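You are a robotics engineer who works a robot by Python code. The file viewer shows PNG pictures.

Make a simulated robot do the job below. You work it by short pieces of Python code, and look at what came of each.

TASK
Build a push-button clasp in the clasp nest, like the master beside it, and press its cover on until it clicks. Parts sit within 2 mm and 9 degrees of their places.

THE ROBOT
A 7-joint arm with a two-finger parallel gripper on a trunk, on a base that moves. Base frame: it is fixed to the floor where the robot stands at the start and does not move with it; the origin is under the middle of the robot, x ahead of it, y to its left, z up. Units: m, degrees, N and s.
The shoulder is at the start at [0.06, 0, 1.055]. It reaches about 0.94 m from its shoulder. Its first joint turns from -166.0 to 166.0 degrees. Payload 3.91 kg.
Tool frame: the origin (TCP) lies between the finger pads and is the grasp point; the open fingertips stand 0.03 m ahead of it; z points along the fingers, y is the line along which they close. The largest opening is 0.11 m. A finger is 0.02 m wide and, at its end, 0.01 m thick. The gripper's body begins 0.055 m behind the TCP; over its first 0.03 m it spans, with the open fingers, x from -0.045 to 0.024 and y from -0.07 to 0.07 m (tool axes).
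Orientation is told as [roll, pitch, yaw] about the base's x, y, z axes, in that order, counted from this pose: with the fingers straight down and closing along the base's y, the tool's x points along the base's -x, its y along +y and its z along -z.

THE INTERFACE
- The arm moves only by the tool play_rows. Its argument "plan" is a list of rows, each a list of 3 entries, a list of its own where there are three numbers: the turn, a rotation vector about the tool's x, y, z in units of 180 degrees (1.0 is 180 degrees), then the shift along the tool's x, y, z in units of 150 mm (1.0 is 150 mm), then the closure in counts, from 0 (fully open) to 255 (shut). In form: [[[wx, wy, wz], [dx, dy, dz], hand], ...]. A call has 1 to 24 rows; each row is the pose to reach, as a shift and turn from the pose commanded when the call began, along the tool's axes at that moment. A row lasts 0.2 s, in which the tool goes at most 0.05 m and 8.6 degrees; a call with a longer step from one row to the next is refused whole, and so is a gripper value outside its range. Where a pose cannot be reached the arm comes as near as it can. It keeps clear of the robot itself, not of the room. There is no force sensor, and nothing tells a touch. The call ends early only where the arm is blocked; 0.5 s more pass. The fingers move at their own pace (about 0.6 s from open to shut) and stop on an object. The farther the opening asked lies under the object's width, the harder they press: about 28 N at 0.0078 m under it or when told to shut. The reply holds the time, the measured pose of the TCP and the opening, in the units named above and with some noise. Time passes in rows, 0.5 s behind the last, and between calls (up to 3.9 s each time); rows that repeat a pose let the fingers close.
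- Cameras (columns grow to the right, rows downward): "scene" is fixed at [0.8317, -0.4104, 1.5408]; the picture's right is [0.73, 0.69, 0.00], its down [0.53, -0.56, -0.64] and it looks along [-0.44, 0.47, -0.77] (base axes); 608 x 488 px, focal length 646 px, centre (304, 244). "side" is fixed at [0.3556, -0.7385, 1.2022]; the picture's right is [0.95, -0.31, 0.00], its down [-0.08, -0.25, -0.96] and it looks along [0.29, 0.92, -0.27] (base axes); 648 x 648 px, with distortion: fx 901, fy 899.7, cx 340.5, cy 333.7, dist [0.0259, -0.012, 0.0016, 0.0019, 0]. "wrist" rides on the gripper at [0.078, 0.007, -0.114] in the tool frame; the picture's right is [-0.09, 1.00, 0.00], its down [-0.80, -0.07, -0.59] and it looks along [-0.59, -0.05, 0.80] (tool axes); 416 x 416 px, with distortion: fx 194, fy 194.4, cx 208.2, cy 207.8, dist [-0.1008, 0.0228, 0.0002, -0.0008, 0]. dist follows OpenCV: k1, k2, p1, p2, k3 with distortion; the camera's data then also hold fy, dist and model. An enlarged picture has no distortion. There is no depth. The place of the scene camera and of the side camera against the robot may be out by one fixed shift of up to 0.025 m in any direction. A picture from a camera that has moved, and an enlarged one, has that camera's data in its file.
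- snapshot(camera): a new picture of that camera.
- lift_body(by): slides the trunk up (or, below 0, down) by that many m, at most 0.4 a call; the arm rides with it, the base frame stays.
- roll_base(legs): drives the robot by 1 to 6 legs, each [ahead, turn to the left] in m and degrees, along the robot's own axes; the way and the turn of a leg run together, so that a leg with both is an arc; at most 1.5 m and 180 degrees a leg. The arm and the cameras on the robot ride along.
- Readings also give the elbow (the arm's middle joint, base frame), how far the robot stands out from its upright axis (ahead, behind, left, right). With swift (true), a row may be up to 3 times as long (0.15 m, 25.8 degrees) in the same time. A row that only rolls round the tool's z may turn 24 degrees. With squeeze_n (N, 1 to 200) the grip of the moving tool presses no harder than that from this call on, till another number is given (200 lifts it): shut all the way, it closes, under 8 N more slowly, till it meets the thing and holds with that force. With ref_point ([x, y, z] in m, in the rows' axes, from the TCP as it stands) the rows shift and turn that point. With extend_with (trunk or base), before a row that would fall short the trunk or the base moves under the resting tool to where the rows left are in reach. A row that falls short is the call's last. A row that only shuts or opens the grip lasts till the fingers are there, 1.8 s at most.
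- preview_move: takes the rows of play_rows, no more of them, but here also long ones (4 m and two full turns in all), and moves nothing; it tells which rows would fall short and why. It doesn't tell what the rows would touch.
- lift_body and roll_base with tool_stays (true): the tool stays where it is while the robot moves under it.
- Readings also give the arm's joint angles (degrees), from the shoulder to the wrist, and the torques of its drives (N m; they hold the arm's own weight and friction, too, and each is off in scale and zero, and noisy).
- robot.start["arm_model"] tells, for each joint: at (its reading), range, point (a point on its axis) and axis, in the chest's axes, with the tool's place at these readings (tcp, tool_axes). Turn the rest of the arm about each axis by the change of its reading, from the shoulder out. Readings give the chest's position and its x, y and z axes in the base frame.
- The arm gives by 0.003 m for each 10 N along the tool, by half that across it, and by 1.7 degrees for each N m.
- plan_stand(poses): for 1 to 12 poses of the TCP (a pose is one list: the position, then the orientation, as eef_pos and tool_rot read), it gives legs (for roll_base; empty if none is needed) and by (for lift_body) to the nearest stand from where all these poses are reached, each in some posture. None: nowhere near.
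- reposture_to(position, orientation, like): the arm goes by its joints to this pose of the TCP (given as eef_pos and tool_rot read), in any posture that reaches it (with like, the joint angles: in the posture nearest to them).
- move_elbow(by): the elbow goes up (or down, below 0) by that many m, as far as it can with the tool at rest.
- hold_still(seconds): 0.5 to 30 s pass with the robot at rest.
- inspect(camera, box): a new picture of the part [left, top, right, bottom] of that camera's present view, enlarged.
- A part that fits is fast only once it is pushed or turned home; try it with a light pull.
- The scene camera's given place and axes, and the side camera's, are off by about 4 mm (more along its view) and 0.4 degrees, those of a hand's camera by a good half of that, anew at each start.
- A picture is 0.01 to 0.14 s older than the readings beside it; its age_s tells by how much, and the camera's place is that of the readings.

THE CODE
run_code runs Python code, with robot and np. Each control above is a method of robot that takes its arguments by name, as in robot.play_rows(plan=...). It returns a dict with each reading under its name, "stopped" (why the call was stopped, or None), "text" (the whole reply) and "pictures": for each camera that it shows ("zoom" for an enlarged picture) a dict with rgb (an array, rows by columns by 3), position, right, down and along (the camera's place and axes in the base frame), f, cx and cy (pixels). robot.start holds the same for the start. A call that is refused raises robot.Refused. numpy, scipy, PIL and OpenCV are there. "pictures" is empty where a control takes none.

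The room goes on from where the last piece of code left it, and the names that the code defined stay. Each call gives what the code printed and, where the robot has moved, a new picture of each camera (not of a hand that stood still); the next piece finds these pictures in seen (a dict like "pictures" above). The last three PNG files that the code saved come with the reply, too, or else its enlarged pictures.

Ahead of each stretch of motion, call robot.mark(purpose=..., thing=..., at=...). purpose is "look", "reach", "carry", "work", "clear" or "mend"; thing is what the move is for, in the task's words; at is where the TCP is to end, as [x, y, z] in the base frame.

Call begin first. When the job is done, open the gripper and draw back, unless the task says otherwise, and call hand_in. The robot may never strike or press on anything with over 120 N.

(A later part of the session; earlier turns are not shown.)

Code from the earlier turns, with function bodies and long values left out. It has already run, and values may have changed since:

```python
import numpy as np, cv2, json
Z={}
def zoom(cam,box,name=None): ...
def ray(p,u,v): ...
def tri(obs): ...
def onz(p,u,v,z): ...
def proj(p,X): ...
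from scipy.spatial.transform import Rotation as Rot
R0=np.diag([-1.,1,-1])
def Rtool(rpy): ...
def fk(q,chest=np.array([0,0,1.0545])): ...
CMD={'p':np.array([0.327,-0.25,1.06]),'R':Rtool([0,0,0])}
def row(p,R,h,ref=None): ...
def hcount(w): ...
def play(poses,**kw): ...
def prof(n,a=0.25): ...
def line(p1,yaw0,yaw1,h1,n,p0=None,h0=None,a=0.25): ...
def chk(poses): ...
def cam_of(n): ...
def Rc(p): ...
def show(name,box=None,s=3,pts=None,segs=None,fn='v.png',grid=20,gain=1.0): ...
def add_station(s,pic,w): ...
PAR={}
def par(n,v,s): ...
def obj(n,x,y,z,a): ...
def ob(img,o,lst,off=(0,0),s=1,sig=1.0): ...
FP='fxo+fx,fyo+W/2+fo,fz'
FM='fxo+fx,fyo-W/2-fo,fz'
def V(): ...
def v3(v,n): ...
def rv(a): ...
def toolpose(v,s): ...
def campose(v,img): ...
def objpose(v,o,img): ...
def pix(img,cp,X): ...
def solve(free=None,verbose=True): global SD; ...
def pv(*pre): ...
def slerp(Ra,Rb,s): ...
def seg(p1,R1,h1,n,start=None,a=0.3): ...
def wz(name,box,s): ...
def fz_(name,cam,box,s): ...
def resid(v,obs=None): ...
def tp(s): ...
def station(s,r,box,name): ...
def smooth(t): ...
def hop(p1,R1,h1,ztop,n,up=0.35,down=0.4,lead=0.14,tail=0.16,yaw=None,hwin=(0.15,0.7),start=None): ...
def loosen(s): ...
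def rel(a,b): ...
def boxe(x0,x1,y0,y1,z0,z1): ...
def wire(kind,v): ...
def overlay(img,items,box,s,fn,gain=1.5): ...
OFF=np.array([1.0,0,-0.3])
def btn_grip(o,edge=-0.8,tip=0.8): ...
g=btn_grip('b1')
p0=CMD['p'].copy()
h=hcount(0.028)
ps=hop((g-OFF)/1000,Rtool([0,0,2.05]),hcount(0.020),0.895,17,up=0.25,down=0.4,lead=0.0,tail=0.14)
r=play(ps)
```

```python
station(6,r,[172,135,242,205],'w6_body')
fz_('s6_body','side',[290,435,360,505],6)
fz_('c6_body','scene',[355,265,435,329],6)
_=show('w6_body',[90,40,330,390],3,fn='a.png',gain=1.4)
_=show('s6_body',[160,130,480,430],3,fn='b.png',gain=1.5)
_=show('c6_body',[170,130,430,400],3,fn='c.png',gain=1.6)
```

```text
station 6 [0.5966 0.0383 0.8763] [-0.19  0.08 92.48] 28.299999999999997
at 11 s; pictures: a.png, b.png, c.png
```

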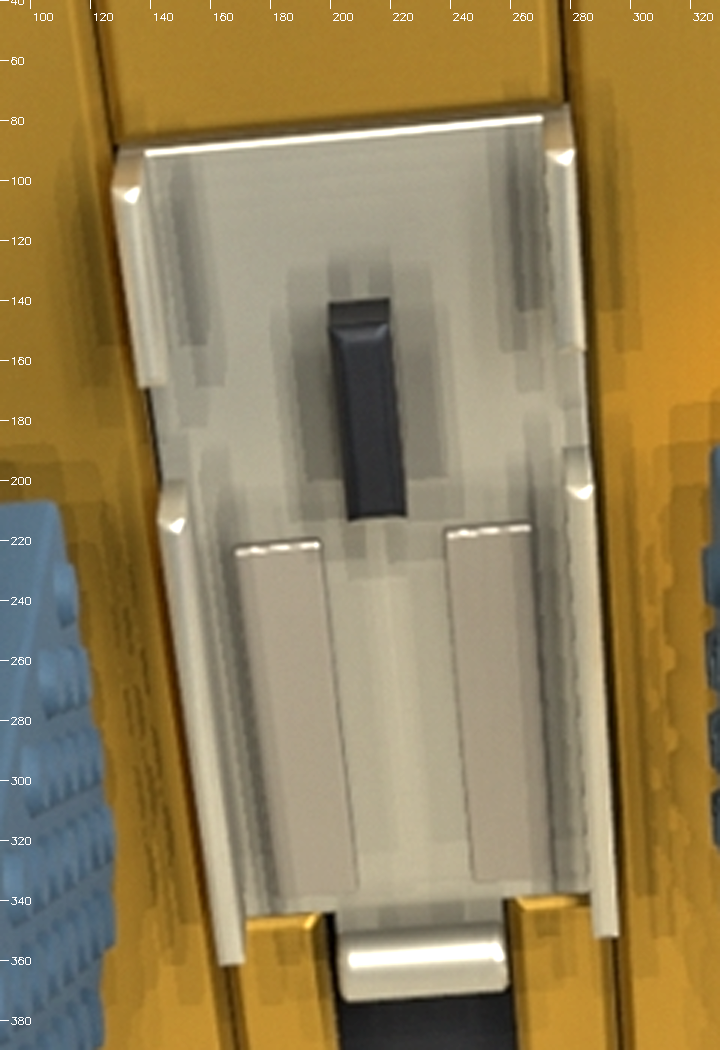

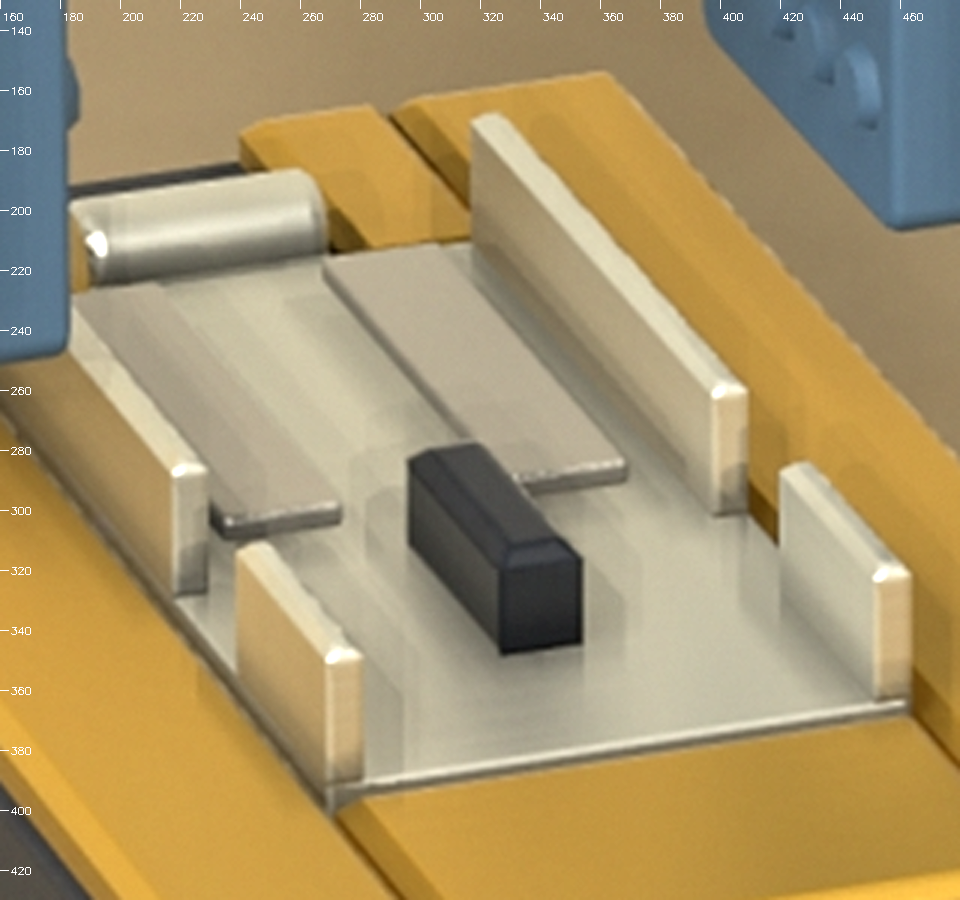

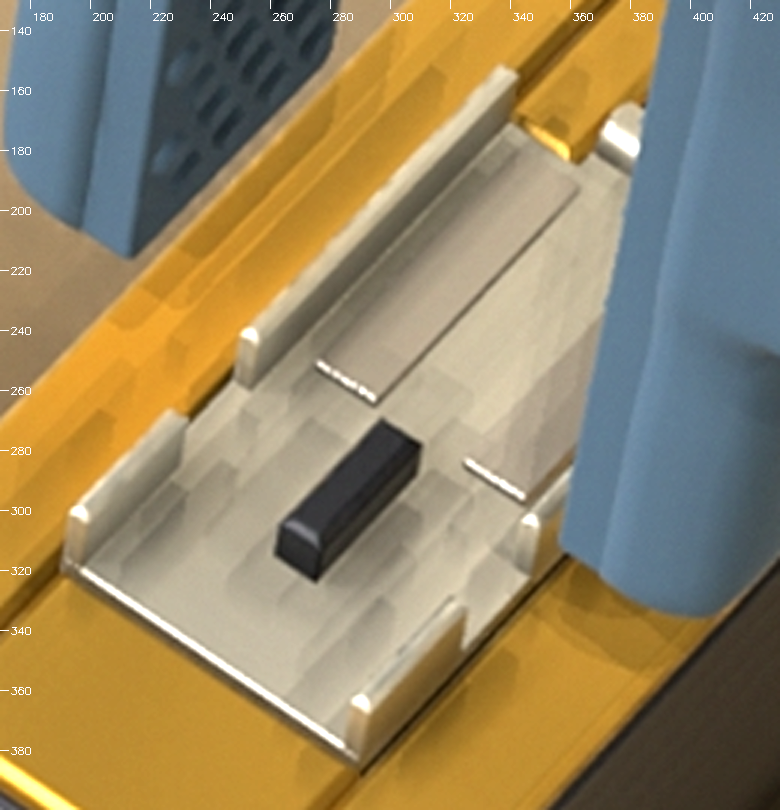

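```python
obj('bodN',598.3,38.7,831.8,2.4);par('bodN_rx',0,1);par('bodN_ry',0,1)
ob('w6_body','bodN',[('bw,bl,bh',220,967),('-bw,bl,bh',619,937),('bw,n0,bh',138,389),('-bw,n0,bh',585,350),('rw,r0,ft',328,303),('-rw,r0,ft',389,297),('rw,r1,rh',347,522),('-rw,r1,rh',407,517)],(90,40),3)
ob('w6_body','nest',[('sw,pl,sh',333,913),('-sw,pl,sh',508,899)],(90,40),3,sig=1.5)
ob('w6_body','tool',[(FM,55,500)],(90,40),3)
ob('s6_body','bodN',[('bw,-bl,bh',912,567),('bw-wt,bl,bh',471,117),('-bw,-bl,bh',325,651),('-bw+wt,-bl,bh',362,647),('-bw,n1,ft',174,598),('-bw+wt,n1,ft',207,593),('bw-wt,n1,ft',713,516),('bw,n1,ft',746,511),('bw,n1,bh',748,383),('-bw,n0,bh',237,545),('bw-wt,n0,bh',780,466),('-rw,r0,ft',499,657),('rw,r0,ft',582,645),('-rw,r1,ft',407,545),('rw,r0,rh',583,558),('-rw,r1,rh',408,459),('-bw,-bl,ft',326,785),('bw,-bl,ft',909,697)],(160,130),3)
ob('s6_body','tool',[(FP,68,353),(FM,897,232)],(160,130),3)
ob('s6_body','nest',[('sw,nl,sh',239,136),('pw,nl,sh',390,114)],(160,130),3)
ob('c6_body','bodN',[('-bw,bl,bh',502,63),('-bw,n0,bh',171,408),('-bw+wt,n1,ft',250,389),('-rw,r0,ft',274,553),('rw,r0,ft',317,583),('-rw,r1,rh',382,417),('rw,r1,rh',424,446)],(170,130),3)
ob('c6_body','tool',[(FP,132,260),(FM,559,548)],(170,130),3)
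solve()
pv('wrist','bodN','nest','b1','b2','cov','f');[tp(s) for s in (4,6)];rel('bodN','nest')
print({k:float(round(PAR[k][0],2)) for k in 'bw bl ft bh wt n0 n1 rw r0 r1 rh pw pl nw nl sh th ch sw hw ht hs kw kh blw tl nk cw cl'.split()})
```

```text
rms 0.4961395006830822
  big w6_body nest sw,pl,sh [-2.3 -1. ]
wrist_t0=-3.05±0.52 wrist_r0=0.15±0.11 wrist_t1=-0.64±0.42 wrist_r1=-0.03±0.12 wrist_t2=0.31±0.56 wrist_r2=0.06±0.09
bodN_x=598.06±0.36 bodN_y=38.61±0.47 bodN_z=832.15±0.63 bodN_a=2.39±0.14 bodN_rx=-0.12±0.16 bodN_ry=0.05±0.19
nest_x=598.28±0.36 nest_y=38.72±0.47 nest_z=831.75±0.62 nest_a=2.42±0.10
b1_x=706.40±0.46 b1_y=-58.88±0.54 b1_z=814.26±0.64 b1_a=2.10±0.21
b2_x=721.37±0.48 b2_y=-87.72±0.56 b2_z=806.22±0.66 b2_a=2.22±0.22
cov_x=697.13±0.46 cov_y=78.37±0.60 cov_z=814.30±0.66 cov_a=2.47±0.21
ft=1.64±0.07 fx=9.58±0.09 fo=0.86±0.07 fz=29.97±0.49 fyo=-0.05±0.29 fxo=-0.06±0.42
tool 4 [598.55  39.53 869.69] [ 0.01  0.15 92.34] tip mid [598.6   39.51 839.72]
tool 6 [597.1   38.69 875.67] [-0.22  0.12 92.35] tip mid [597.26  38.69 845.7 ]
bodN in nest [-0.22 -0.1   0.4 ] [-0.12  0.05 -0.03]
{'bw': 10.5, 'bl': 20.99, 'ft': 1.64, 'bh': 6.45, 'wt': 1.27, 'n0': -11.5, 'n1': -4.5, 'rw': 1.47, 'r0': -12.94, 'r1': -3.06, 'rh': 4.79, 'pw': 10.59, 'pl': 21.27, 'nw': 19.51, 'nl': 35.01, 'sh': 1.17, 'th': 1.98, 'ch': 0.69, 'sw': 4.99, 'hw': 6.05, 'ht': 3.49, 'hs': 3.23, 'kw': 3.03, 'kh': 2.86, 'blw': 5.01, 'tl': 10.8, 'nk': 3.91, 'cw': 11.91, 'cl': 21.96}
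at 11 s; pictures: none, as the robot has not moved
```

```python
def cray(img,u,w):
    o,R=campose(V(),img);P_=Z[img];d=R@np.array([(u-P_['cx'])/P_['f'],(w-P_['cy'])/P_['f'],1]);return o,d/np.linalg.norm(d)
def ctri(obs):
    A=np.zeros((3,3));b=np.zeros(3);L=[]
    for im,u,w in obs:
        o,d=cray(im,u,w);M=np.eye(3)-np.outer(d,d);A+=M;b+=M@o;L.append((o,M))
    X=np.linalg.solve(A,b);return X,np.array([np.linalg.norm(M@(X-o)) for o,M in L])
print('rail',ctri([('sc_btn',121,474),('side_btn',455,447),('w1_end',168,84)]),ctri([('sc_btn',76,437),('side_btn',383,460),('w1_end',231,77)]))
print('mblock',ctri([('sc_master',61,344),('side_master',262,543)]),ctri([('sc_master',345,52),('side_master',12,226)]),ctri([('sc_master',555,203),('side_master',390,163)]))
pv('mas')
_=show('side_master',[170,250,550,470],3,fn='a.png',gain=1.4)
_=show('side_cover',[110,160,500,400],3,fn='b.png',gain=1.4)
_=show('sc_master',[150,100,470,410],3,fn='c.png',gain=1.4)
```

```text
rail (array([ 709.1536, -117.8867,  813.6201]), array([0.3399, 0.2487, 0.1408])) (array([ 700.5667, -118.1229,  813.6853]), array([0.2948, 0.1802, 0.1824]))
mblock (array([ 583.7282, -132.8544,  831.8169]), array([0.0502, 0.0502])) (array([580.683 , -61.8366, 831.6235]), array([0.0499, 0.0499])) (array([624.0512, -59.571 , 831.3647]), array([0.0382, 0.0382]))
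mas_x=603.92±0.39 mas_y=-96.33±0.50 mas_z=839.71±0.63 mas_a=2.37±0.20
at 11 s; pictures: a.png, b.png, c.png
```

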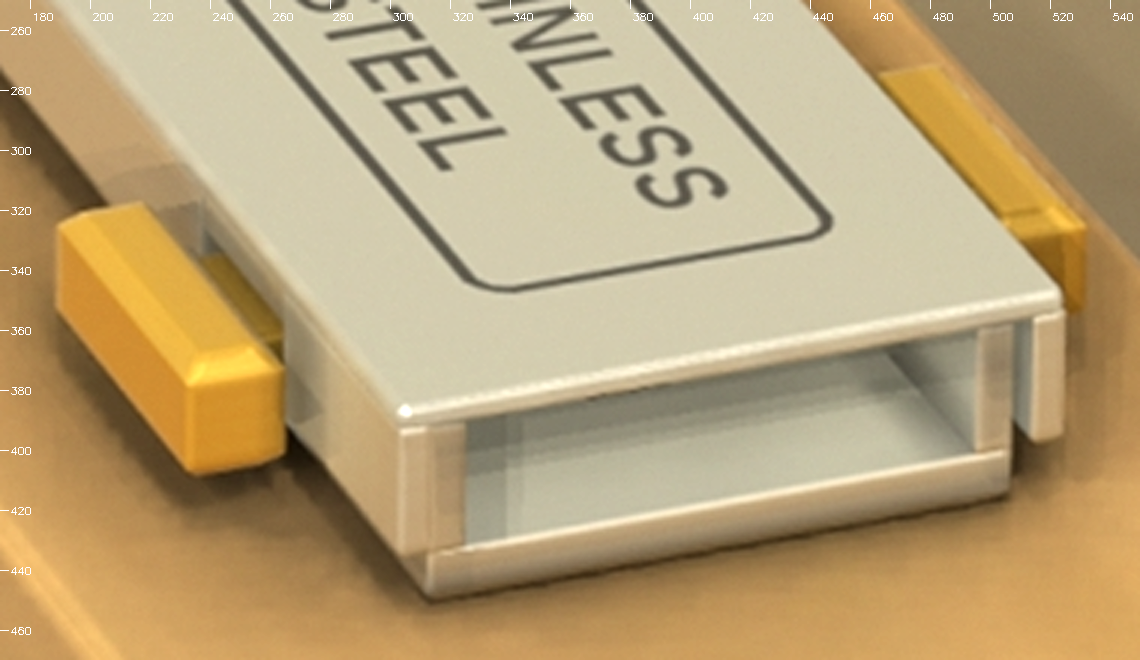

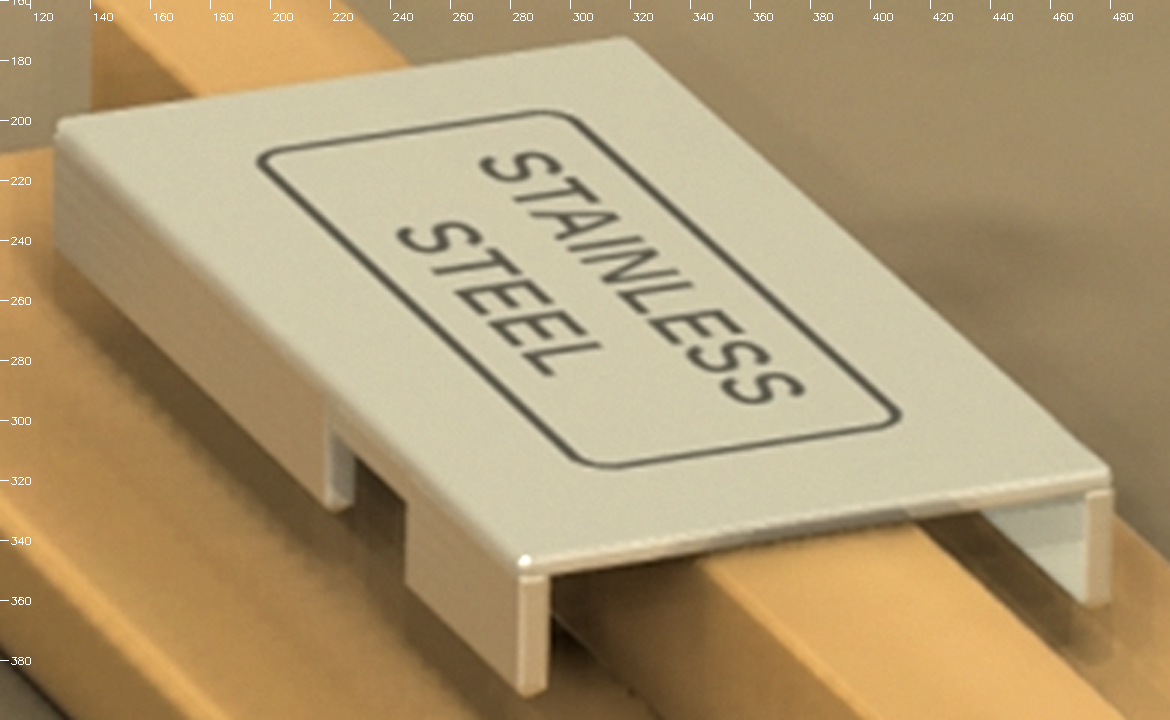

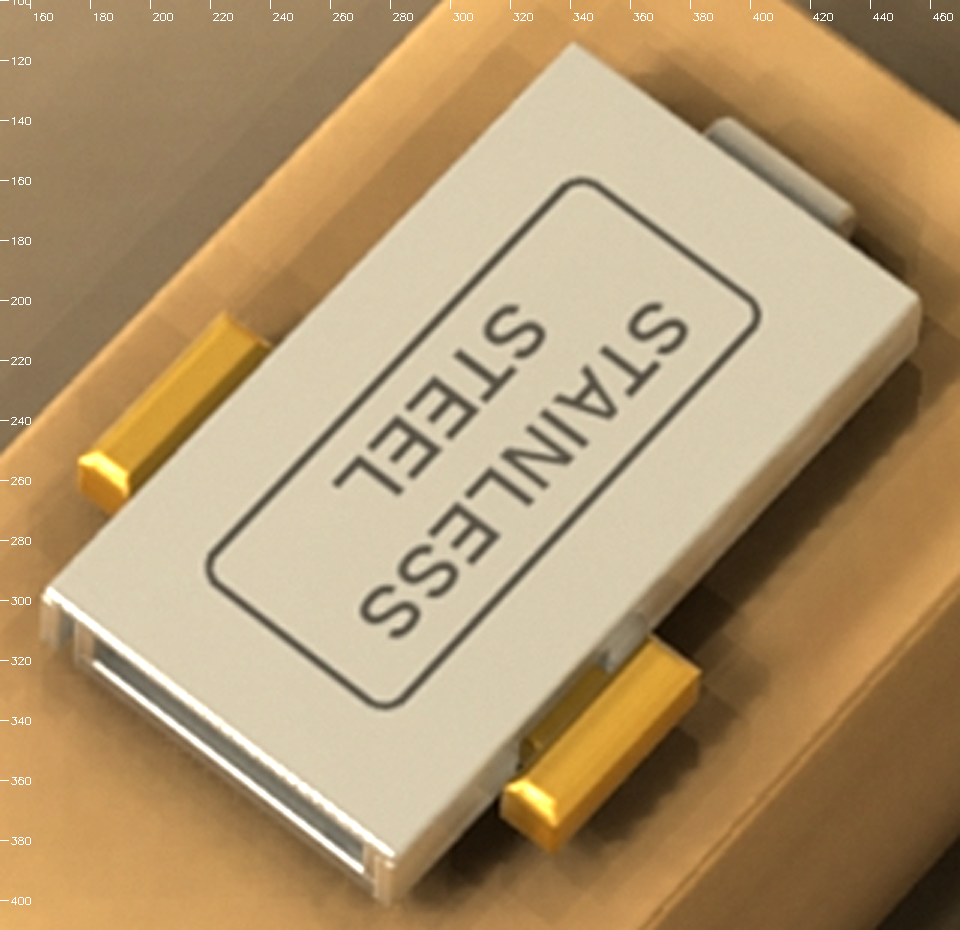

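```python
OFF=np.array([0.7,0,-0.4])
g=btn_grip('b1',tip=0.4);print(g)
ps=hop((g-OFF)/1000,Rtool([0,0,2.1]),hcount(0.020),0.893,18,up=0.25,down=0.4,lead=0.0,tail=0.14)
print(chk(ps))
robot.mark(purpose='reach',thing='push button',at=[float(x) for x in g/1000])
r=play(ps)
station(7,r,[172,130,242,200],'w7_fing')
fz_('s7_fing','side',[440,470,510,540],7)
fz_('c7_fing','scene',[380,375,460,439],7);
```

```text
[715.589  -58.54   844.6634]
(18, [np.float64(0.01411093432695578), np.float64(8.347177078531594)])
stopped: None | cmd [ 0.7149 -0.0585  0.8451] [0.  0.  2.1] | meas [0.714, -0.0584, 0.8446] [-0.1, 0.2, 2.1] w 0.0202 t 15.1
  q [-11.3, 64.1, -33.5, 64.4, 34.6, 60.9, -25.7] tau [0.18, -25.39, -3.82, -5.92, -0.01, -0.04, -0.04] chest [0.0005, 0.0006, 1.0559]
station 7 [ 0.7151 -0.0596  0.8454] [-0.1   0.09  2.27] 20.2
at 15 s; pictures: scene, wrist, side, 064_zoom.png, 065_zoom.png, 066_zoom.png
```

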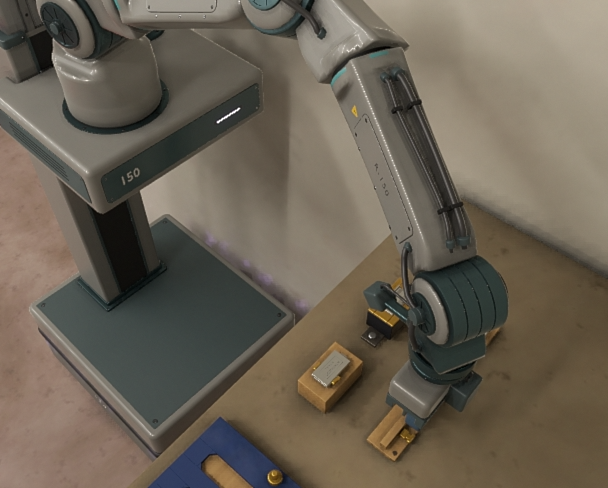

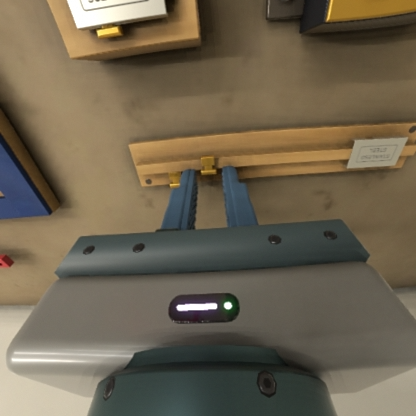

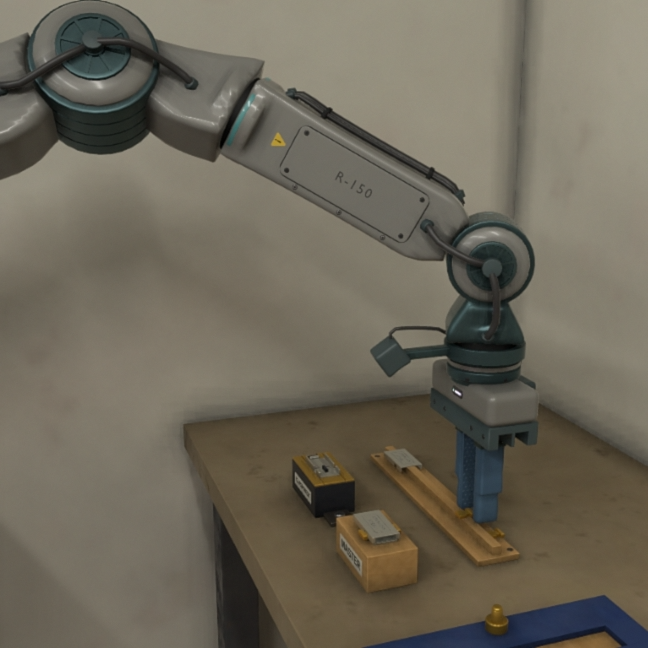

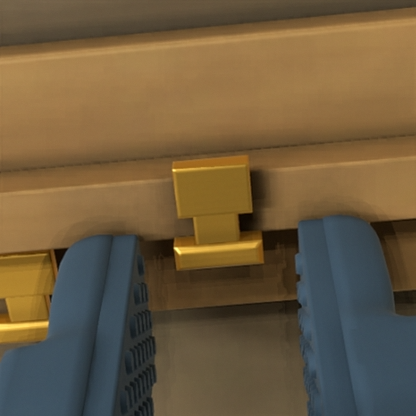

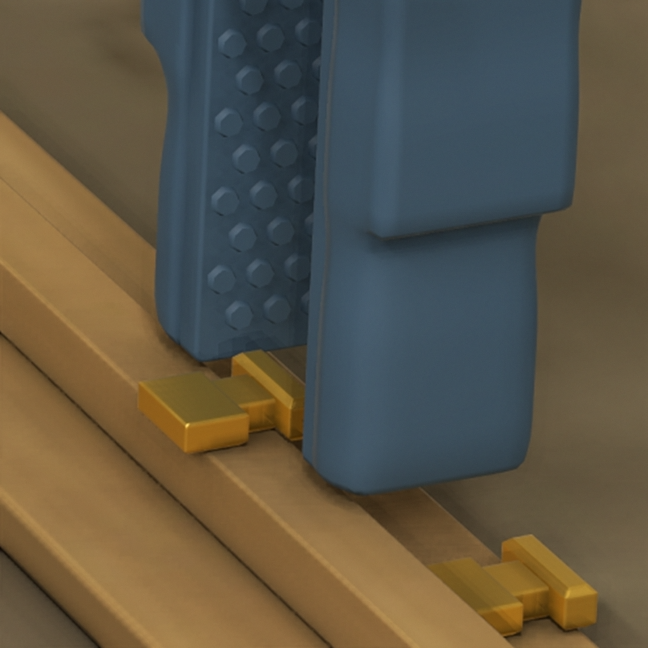

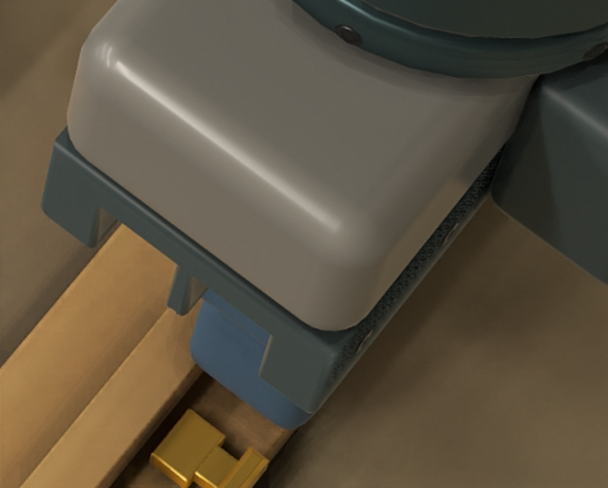

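```python
_=show('w7_fing',[110,140,330,290],5,fn='a.png',gain=1.4,grid=10)
_=show('s7_fing',[120,320,360,500],4,fn='b.png',gain=1.6)
wz('w7_cov',[340,120,416,196],7)
_=show('w7_cov',[0,60,416,330],2.5,fn='c.png',gain=1.1)
```

```text
at 15 s; pictures: a.png, b.png, c.png
```

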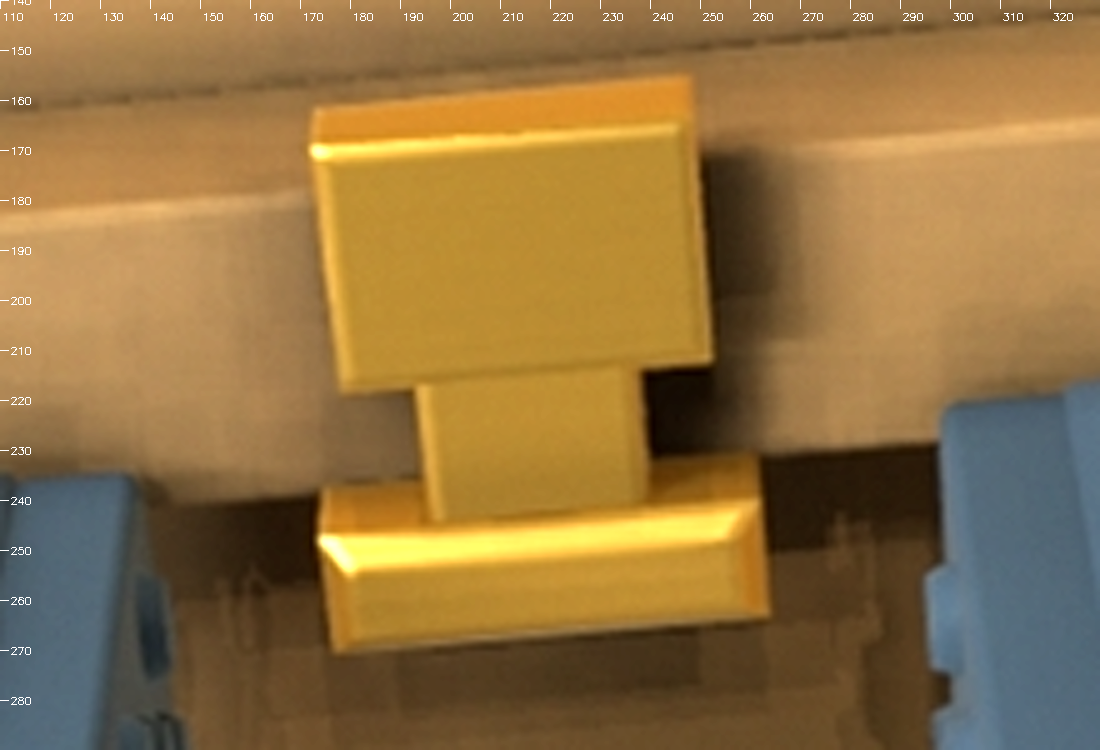

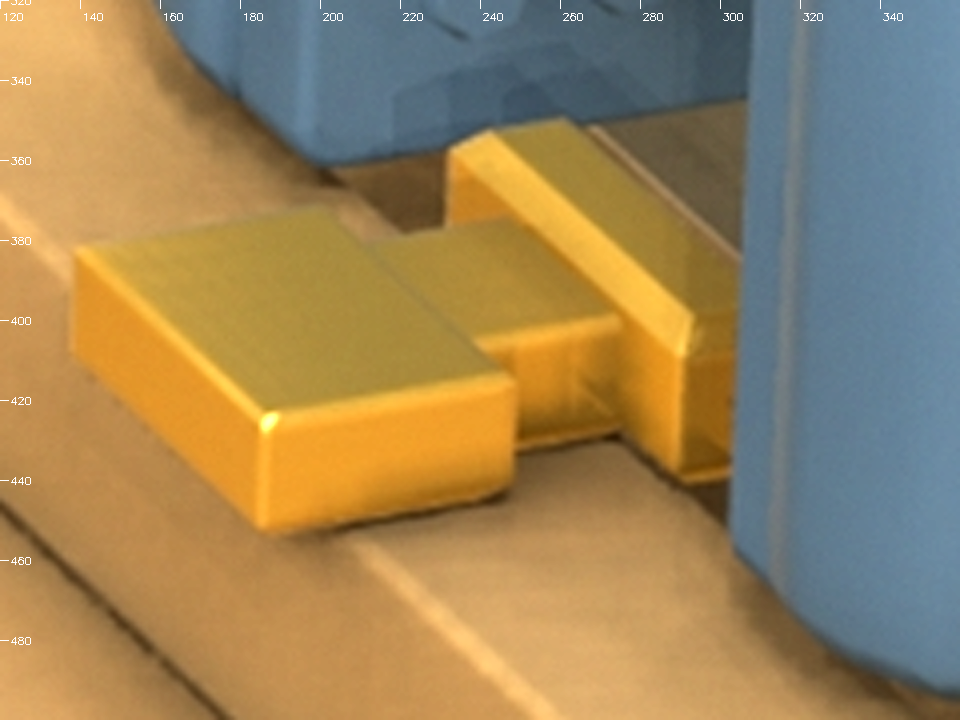

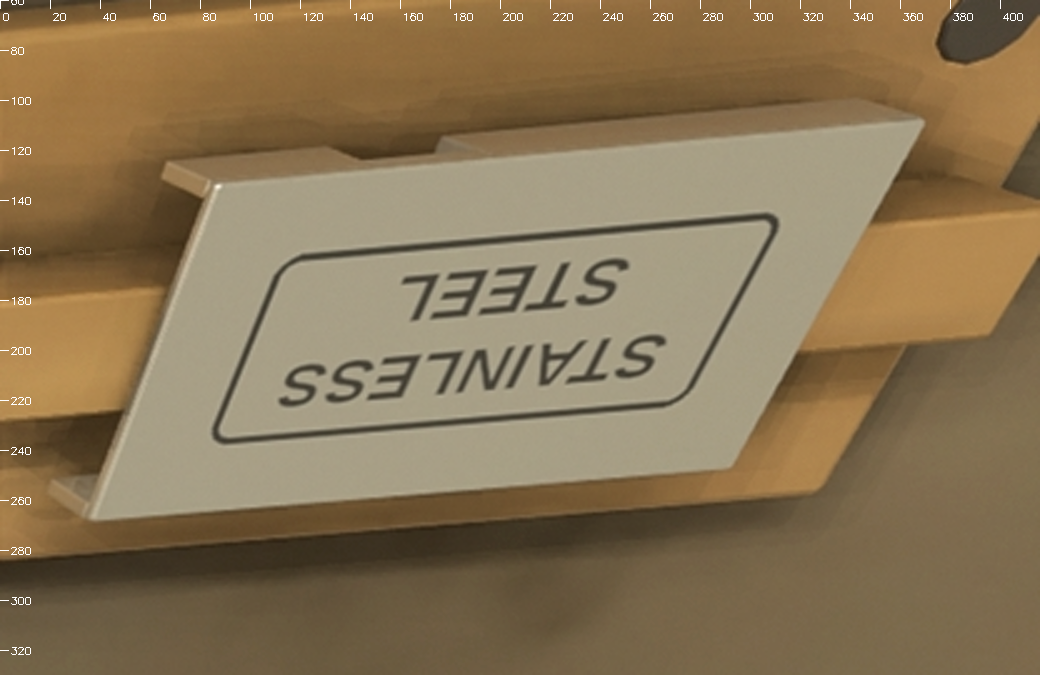

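```python
ob('w7_fing','b1',[('-tl,-blw,0',313,108),('-tl,blw,0',692,74),('-nk,-blw,kh',340,395),('-nk,blw,kh',715,362),('-nk,-kw,kh',414,388),('-nk,kw,kh',643,367),('0,-hw,0',321,487),('0,hw,0',758,452),('0,-hw,hs',317,537),('ht,-hw,hs',333,655),('ht,hw,hs',771,617)],(110,140),5)
ob('w7_fing','tool',[(FM,134,473),(FP,941,404)],(110,140),5)
ob('s7_fing','tool',[(FP,318,169),(FM,729,541)],(120,320),4)
ob('s7_fing','b1',[('-tl,-blw,0',262,535),('-tl,blw,0',71,352),('-tl,blw,kh',74,247),('-nk,-blw,kh',516,374),('0,-hw,hs',684,356),('0,hw,hs',447,148),('0,-hw,0',681,481)],(120,320),4)
ob('w7_cov','cov',[('-cw,-cl,0',214,185),('-cw,cl,0',926,118),('cw,cl,0',731,469),('cw,-cl,0',90,521)],(0,60),2.5,sig=1.2)
solve()
pv('wrist','bodN','nest','b1','b2','cov','f');
def tiprel(s,o):
    v=V();p,R=toolpose(v,s);t=p+R@np.array([v['fxo']+10,v['fyo'],v['fz']]);pb,Rb=objpose(v,o,'sc_nest')
    print('finger edge in',o,(Rb.T@(t-pb)).round(2),Rot.from_matrix(Rb.T@R@R0.T).as_euler('xyz',degrees=True).round(2))
tp(7);tiprel(7,'b1')
```

```text
rms 0.5108363471461149
  big w6_body nest sw,pl,sh [-2.4 -1. ]
wrist_t0=-3.03±0.41 wrist_r0=0.13±0.09 wrist_t1=-0.56±0.34 wrist_r1=-0.02±0.11 wrist_t2=0.39±0.55 wrist_r2=0.06±0.08
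bodN_x=597.89±0.30 bodN_y=38.46±0.36 bodN_z=832.21±0.61 bodN_a=2.38±0.14 bodN_rx=-0.11±0.16 bodN_ry=0.06±0.19
nest_x=598.11±0.30 nest_y=38.57±0.35 nest_z=831.80±0.60 nest_a=2.41±0.09
b1_x=706.16±0.36 b1_y=-58.97±0.36 b1_z=814.28±0.61 b1_a=2.24±0.18
b2_x=721.12±0.38 b2_y=-87.80±0.38 b2_z=806.24±0.63 b2_a=2.22±0.22
cov_x=696.92±0.38 cov_y=78.16±0.45 cov_z=814.37±0.63 cov_a=2.50±0.17
ft=1.64±0.07 fx=9.57±0.09 fo=0.84±0.07 fz=29.97±0.49 fyo=0.09±0.24 fxo=-0.01±0.31
tool 7 [714.63 -58.62 844.86] [-0.13  0.15  2.19] tip mid [714.57 -58.61 814.9 ]
finger edge in b1 [-1.58  0.04  0.65] [-0.13  0.15 -0.05]
at 15 s; pictures: none, as the robot has not moved
```

```python
p1=CMD['p']+np.array([0.0009,0,-0.0002]);R1=CMD['R']
r=play([(p1,R1,CMD['h']),(p1,R1,CMD['h']),(p1,R1,255)],squeeze_n=12)
station(8,r,[172,130,242,200],'w8_fing')
fz_('s8_fing','side',[440,470,510,540],8)
_=show('w8_fing',[110,140,330,290],5,fn='a.png',gain=1.4,grid=10)
_=show('s8_fing',[120,320,360,500],4,fn='b.png',gain=1.6)
```

```text
stopped: None | cmd [ 0.7158 -0.0585  0.8449] [0.  0.  2.1] | meas [0.7166, -0.0581, 0.8438] [-0.1, 0.2, 2.1] w 0.0114 t 16.6
  q [-11.2, 64.4, -33.5, 63.8, 34.5, 61.2, -25.5] tau [0.04, -24.91, -4.12, -6.25, -0.09, 0.11, 0.05] chest [0.0005, 0.0006, 1.0559]
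station 8 [ 0.7171 -0.0602  0.8457] [-0.19  0.15  2.2 ] 11.4
at 17 s; pictures: scene, wrist, side, a.png, b.png
```

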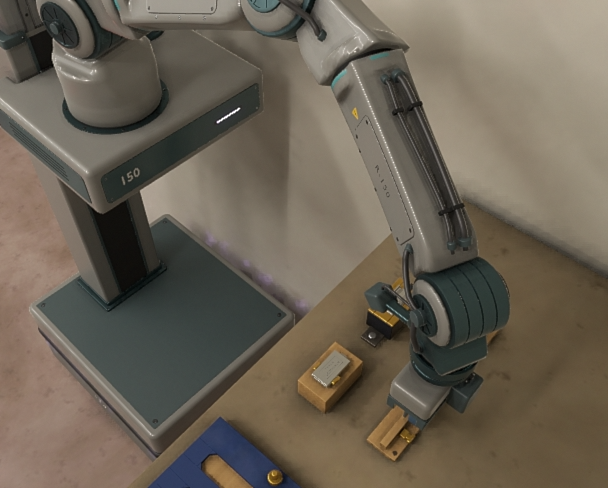

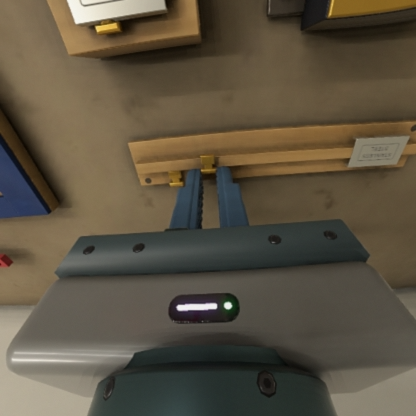

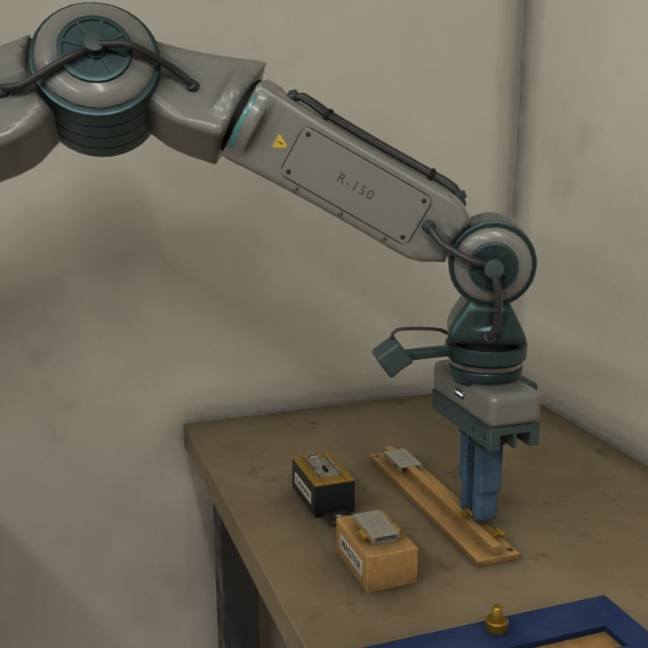

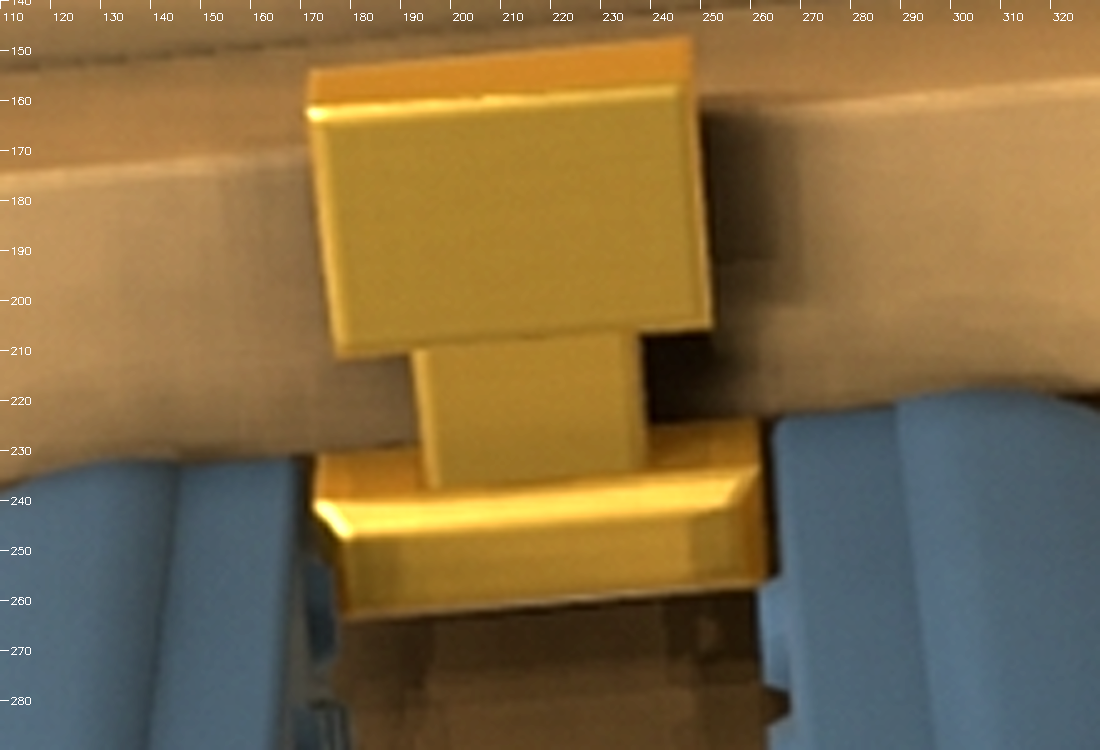

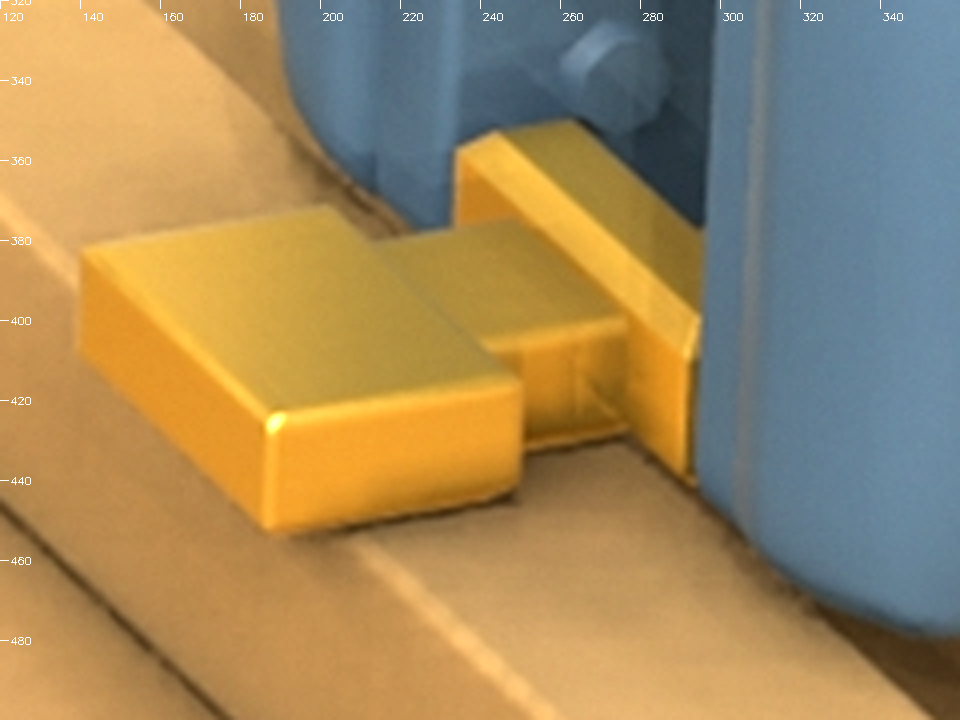

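```python
v=V()
pm,Rm=objpose(v,'mas','sc_nest')
for nm,o in {'L (ht,-hw,hs)':[('side_master',170+188/3,250+386/3),('sc_master',150+78/3,100+460/3)],'R (ht,-hw,hs)':[('side_master',170+1087/3,250+226/3),('sc_master',150+555/3,100+822/3)]}.items():
    X,e=ctri(o);print(nm,Rm.T@(X-pm),e)
pb,Rb=objpose(v,'bodN','sc_nest')
seatR=pb+Rb@np.array([12.71,-8,v['ft']+0.45]);seatL=pb+Rb@np.array([-12.71,-8,v['ft']+0.45]);print(seatR,seatL)
d=seatR-np.array([v['b1_x']+0.2,v['b1_y'],v['b1_z']]);print(d)
tgt=CMD['p']+d/1000+[0,0,0.007]
ps=hop(tgt,Rtool([0,0,2.3]),255,CMD['p'][2]+0.045,14)
print(chk(ps));print(np.array([p for p,_,_ in ps]))
robot.mark(purpose='carry',thing='push button',at=[float(x) for x in tgt-[0,0,0.007]])
r=play(ps)
station(9,r,[172,125,242,195],'w9_fing')
fz_('s9_fing','side',[295,430,365,500],9)
fz_('c9_fing','scene',[355,265,435,329],9);
```

```text
L (ht,-hw,hs) [-16.3249 -14.0278  -2.0481] [0.0253 0.0253]
R (ht,-hw,hs) [ 16.2031 -13.8928  -2.0386] [0.1261 0.1261]
[610.9263  31.0007 834.302 ] [585.5282  29.947  834.3284]
[-95.4329  89.9676  20.0232]
(14, [np.float64(0.01911878695641921), np.float64(0.02915451895043937)])
[[ 0.7158 -0.0585  0.8497]
 [ 0.7158 -0.0585  0.8612]
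 [ 0.7132 -0.0561  0.8748]
 [ 0.7059 -0.0493  0.8859]
 [ 0.6939 -0.0379  0.8899]
 [ 0.68   -0.0248  0.8899]
 [ 0.6661 -0.0117  0.8899]
 [ 0.6522  0.0014  0.8899]
 [ 0.6384  0.0144  0.8893]
 [ 0.6277  0.0245  0.8863]
 [ 0.6217  0.0301  0.8818]
 [ 0.6204  0.0314  0.8771]
 [ 0.6204  0.0314  0.8734]
 [ 0.6204  0.0314  0.8719]]
stopped: None | cmd [0.6204 0.0314 0.8719] [0.  0.  2.3] | meas [0.6195, 0.0331, 0.8703] [-0.1, 0.2, 2.1] w 0.0113 t 19.7
  q [-27.0, 49.8, -35.5, 92.1, 35.4, 50.1, -24.6] tau [0.17, -21.35, -4.34, -5.08, -0.01, -0.04, -0.02] chest [0.0004, 0.0007, 1.0561]
station 9 [0.6217 0.0308 0.8707] [-0.08  0.13  2.18] 11.299999999999999
at 20 s; pictures: scene, wrist, side, 074_zoom.png, 075_zoom.png, 076_zoom.png
```

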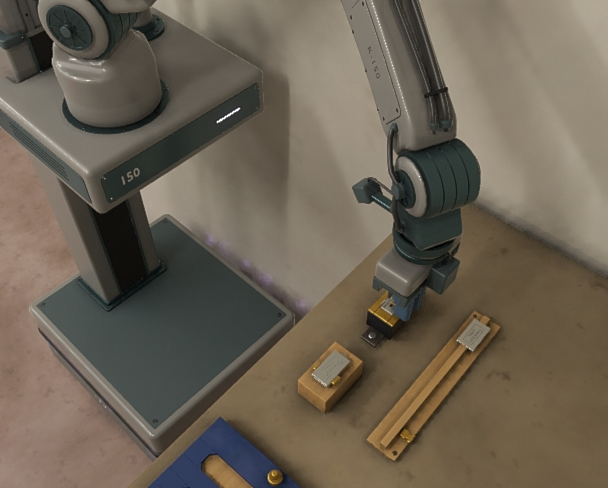

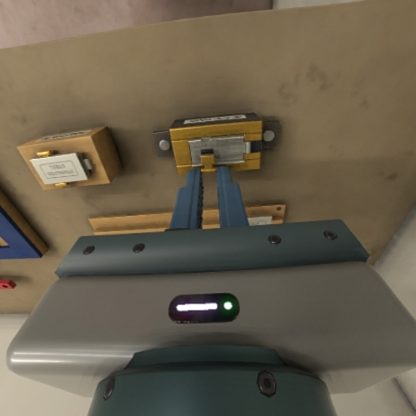

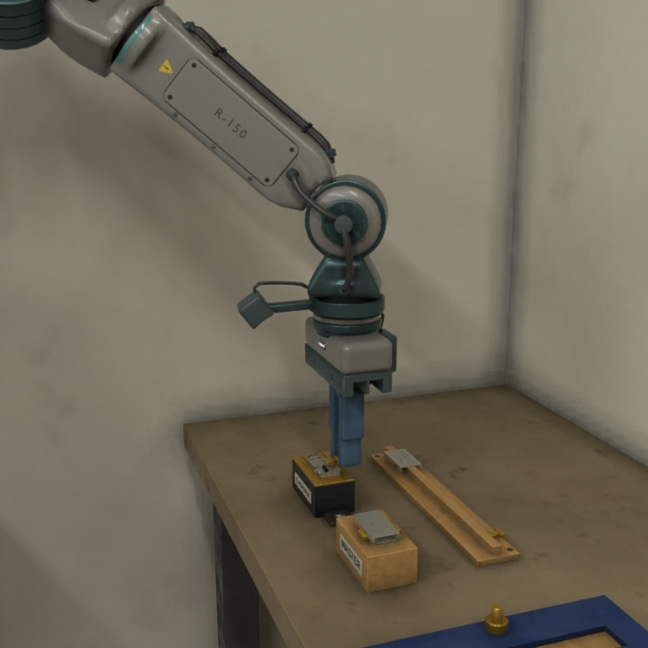

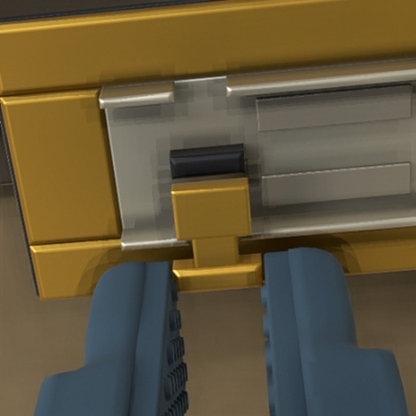

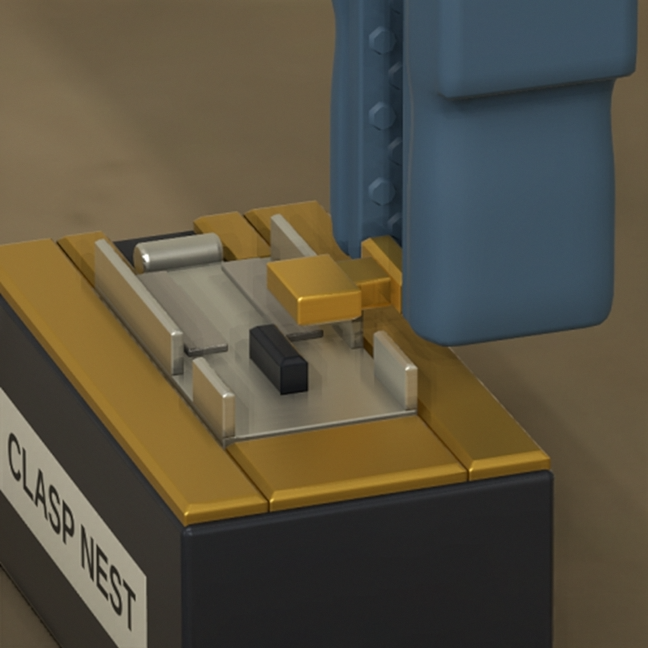

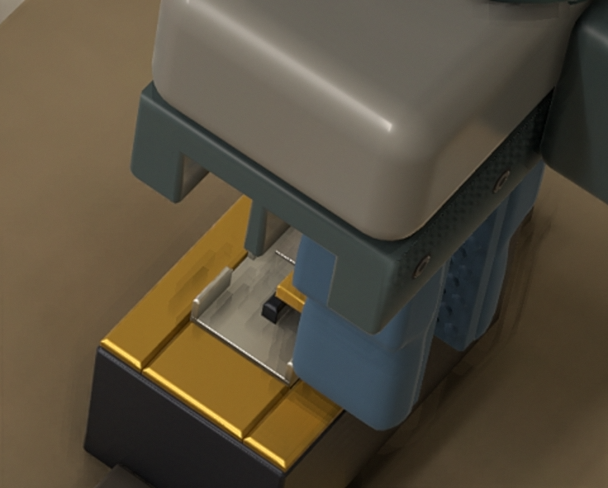

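```python
_=show('w9_fing',[85,60,305,305],4,fn='a.png',gain=1.5,grid=10)
_=show('s9_fing',[235,205,435,415],5,fn='b.png',gain=1.6,grid=10)
_=show('c9_fing',[245,255,325,335],8,fn='c.png',gain=1.7,grid=10)
```

```text
at 20 s; pictures: a.png, b.png, c.png
```

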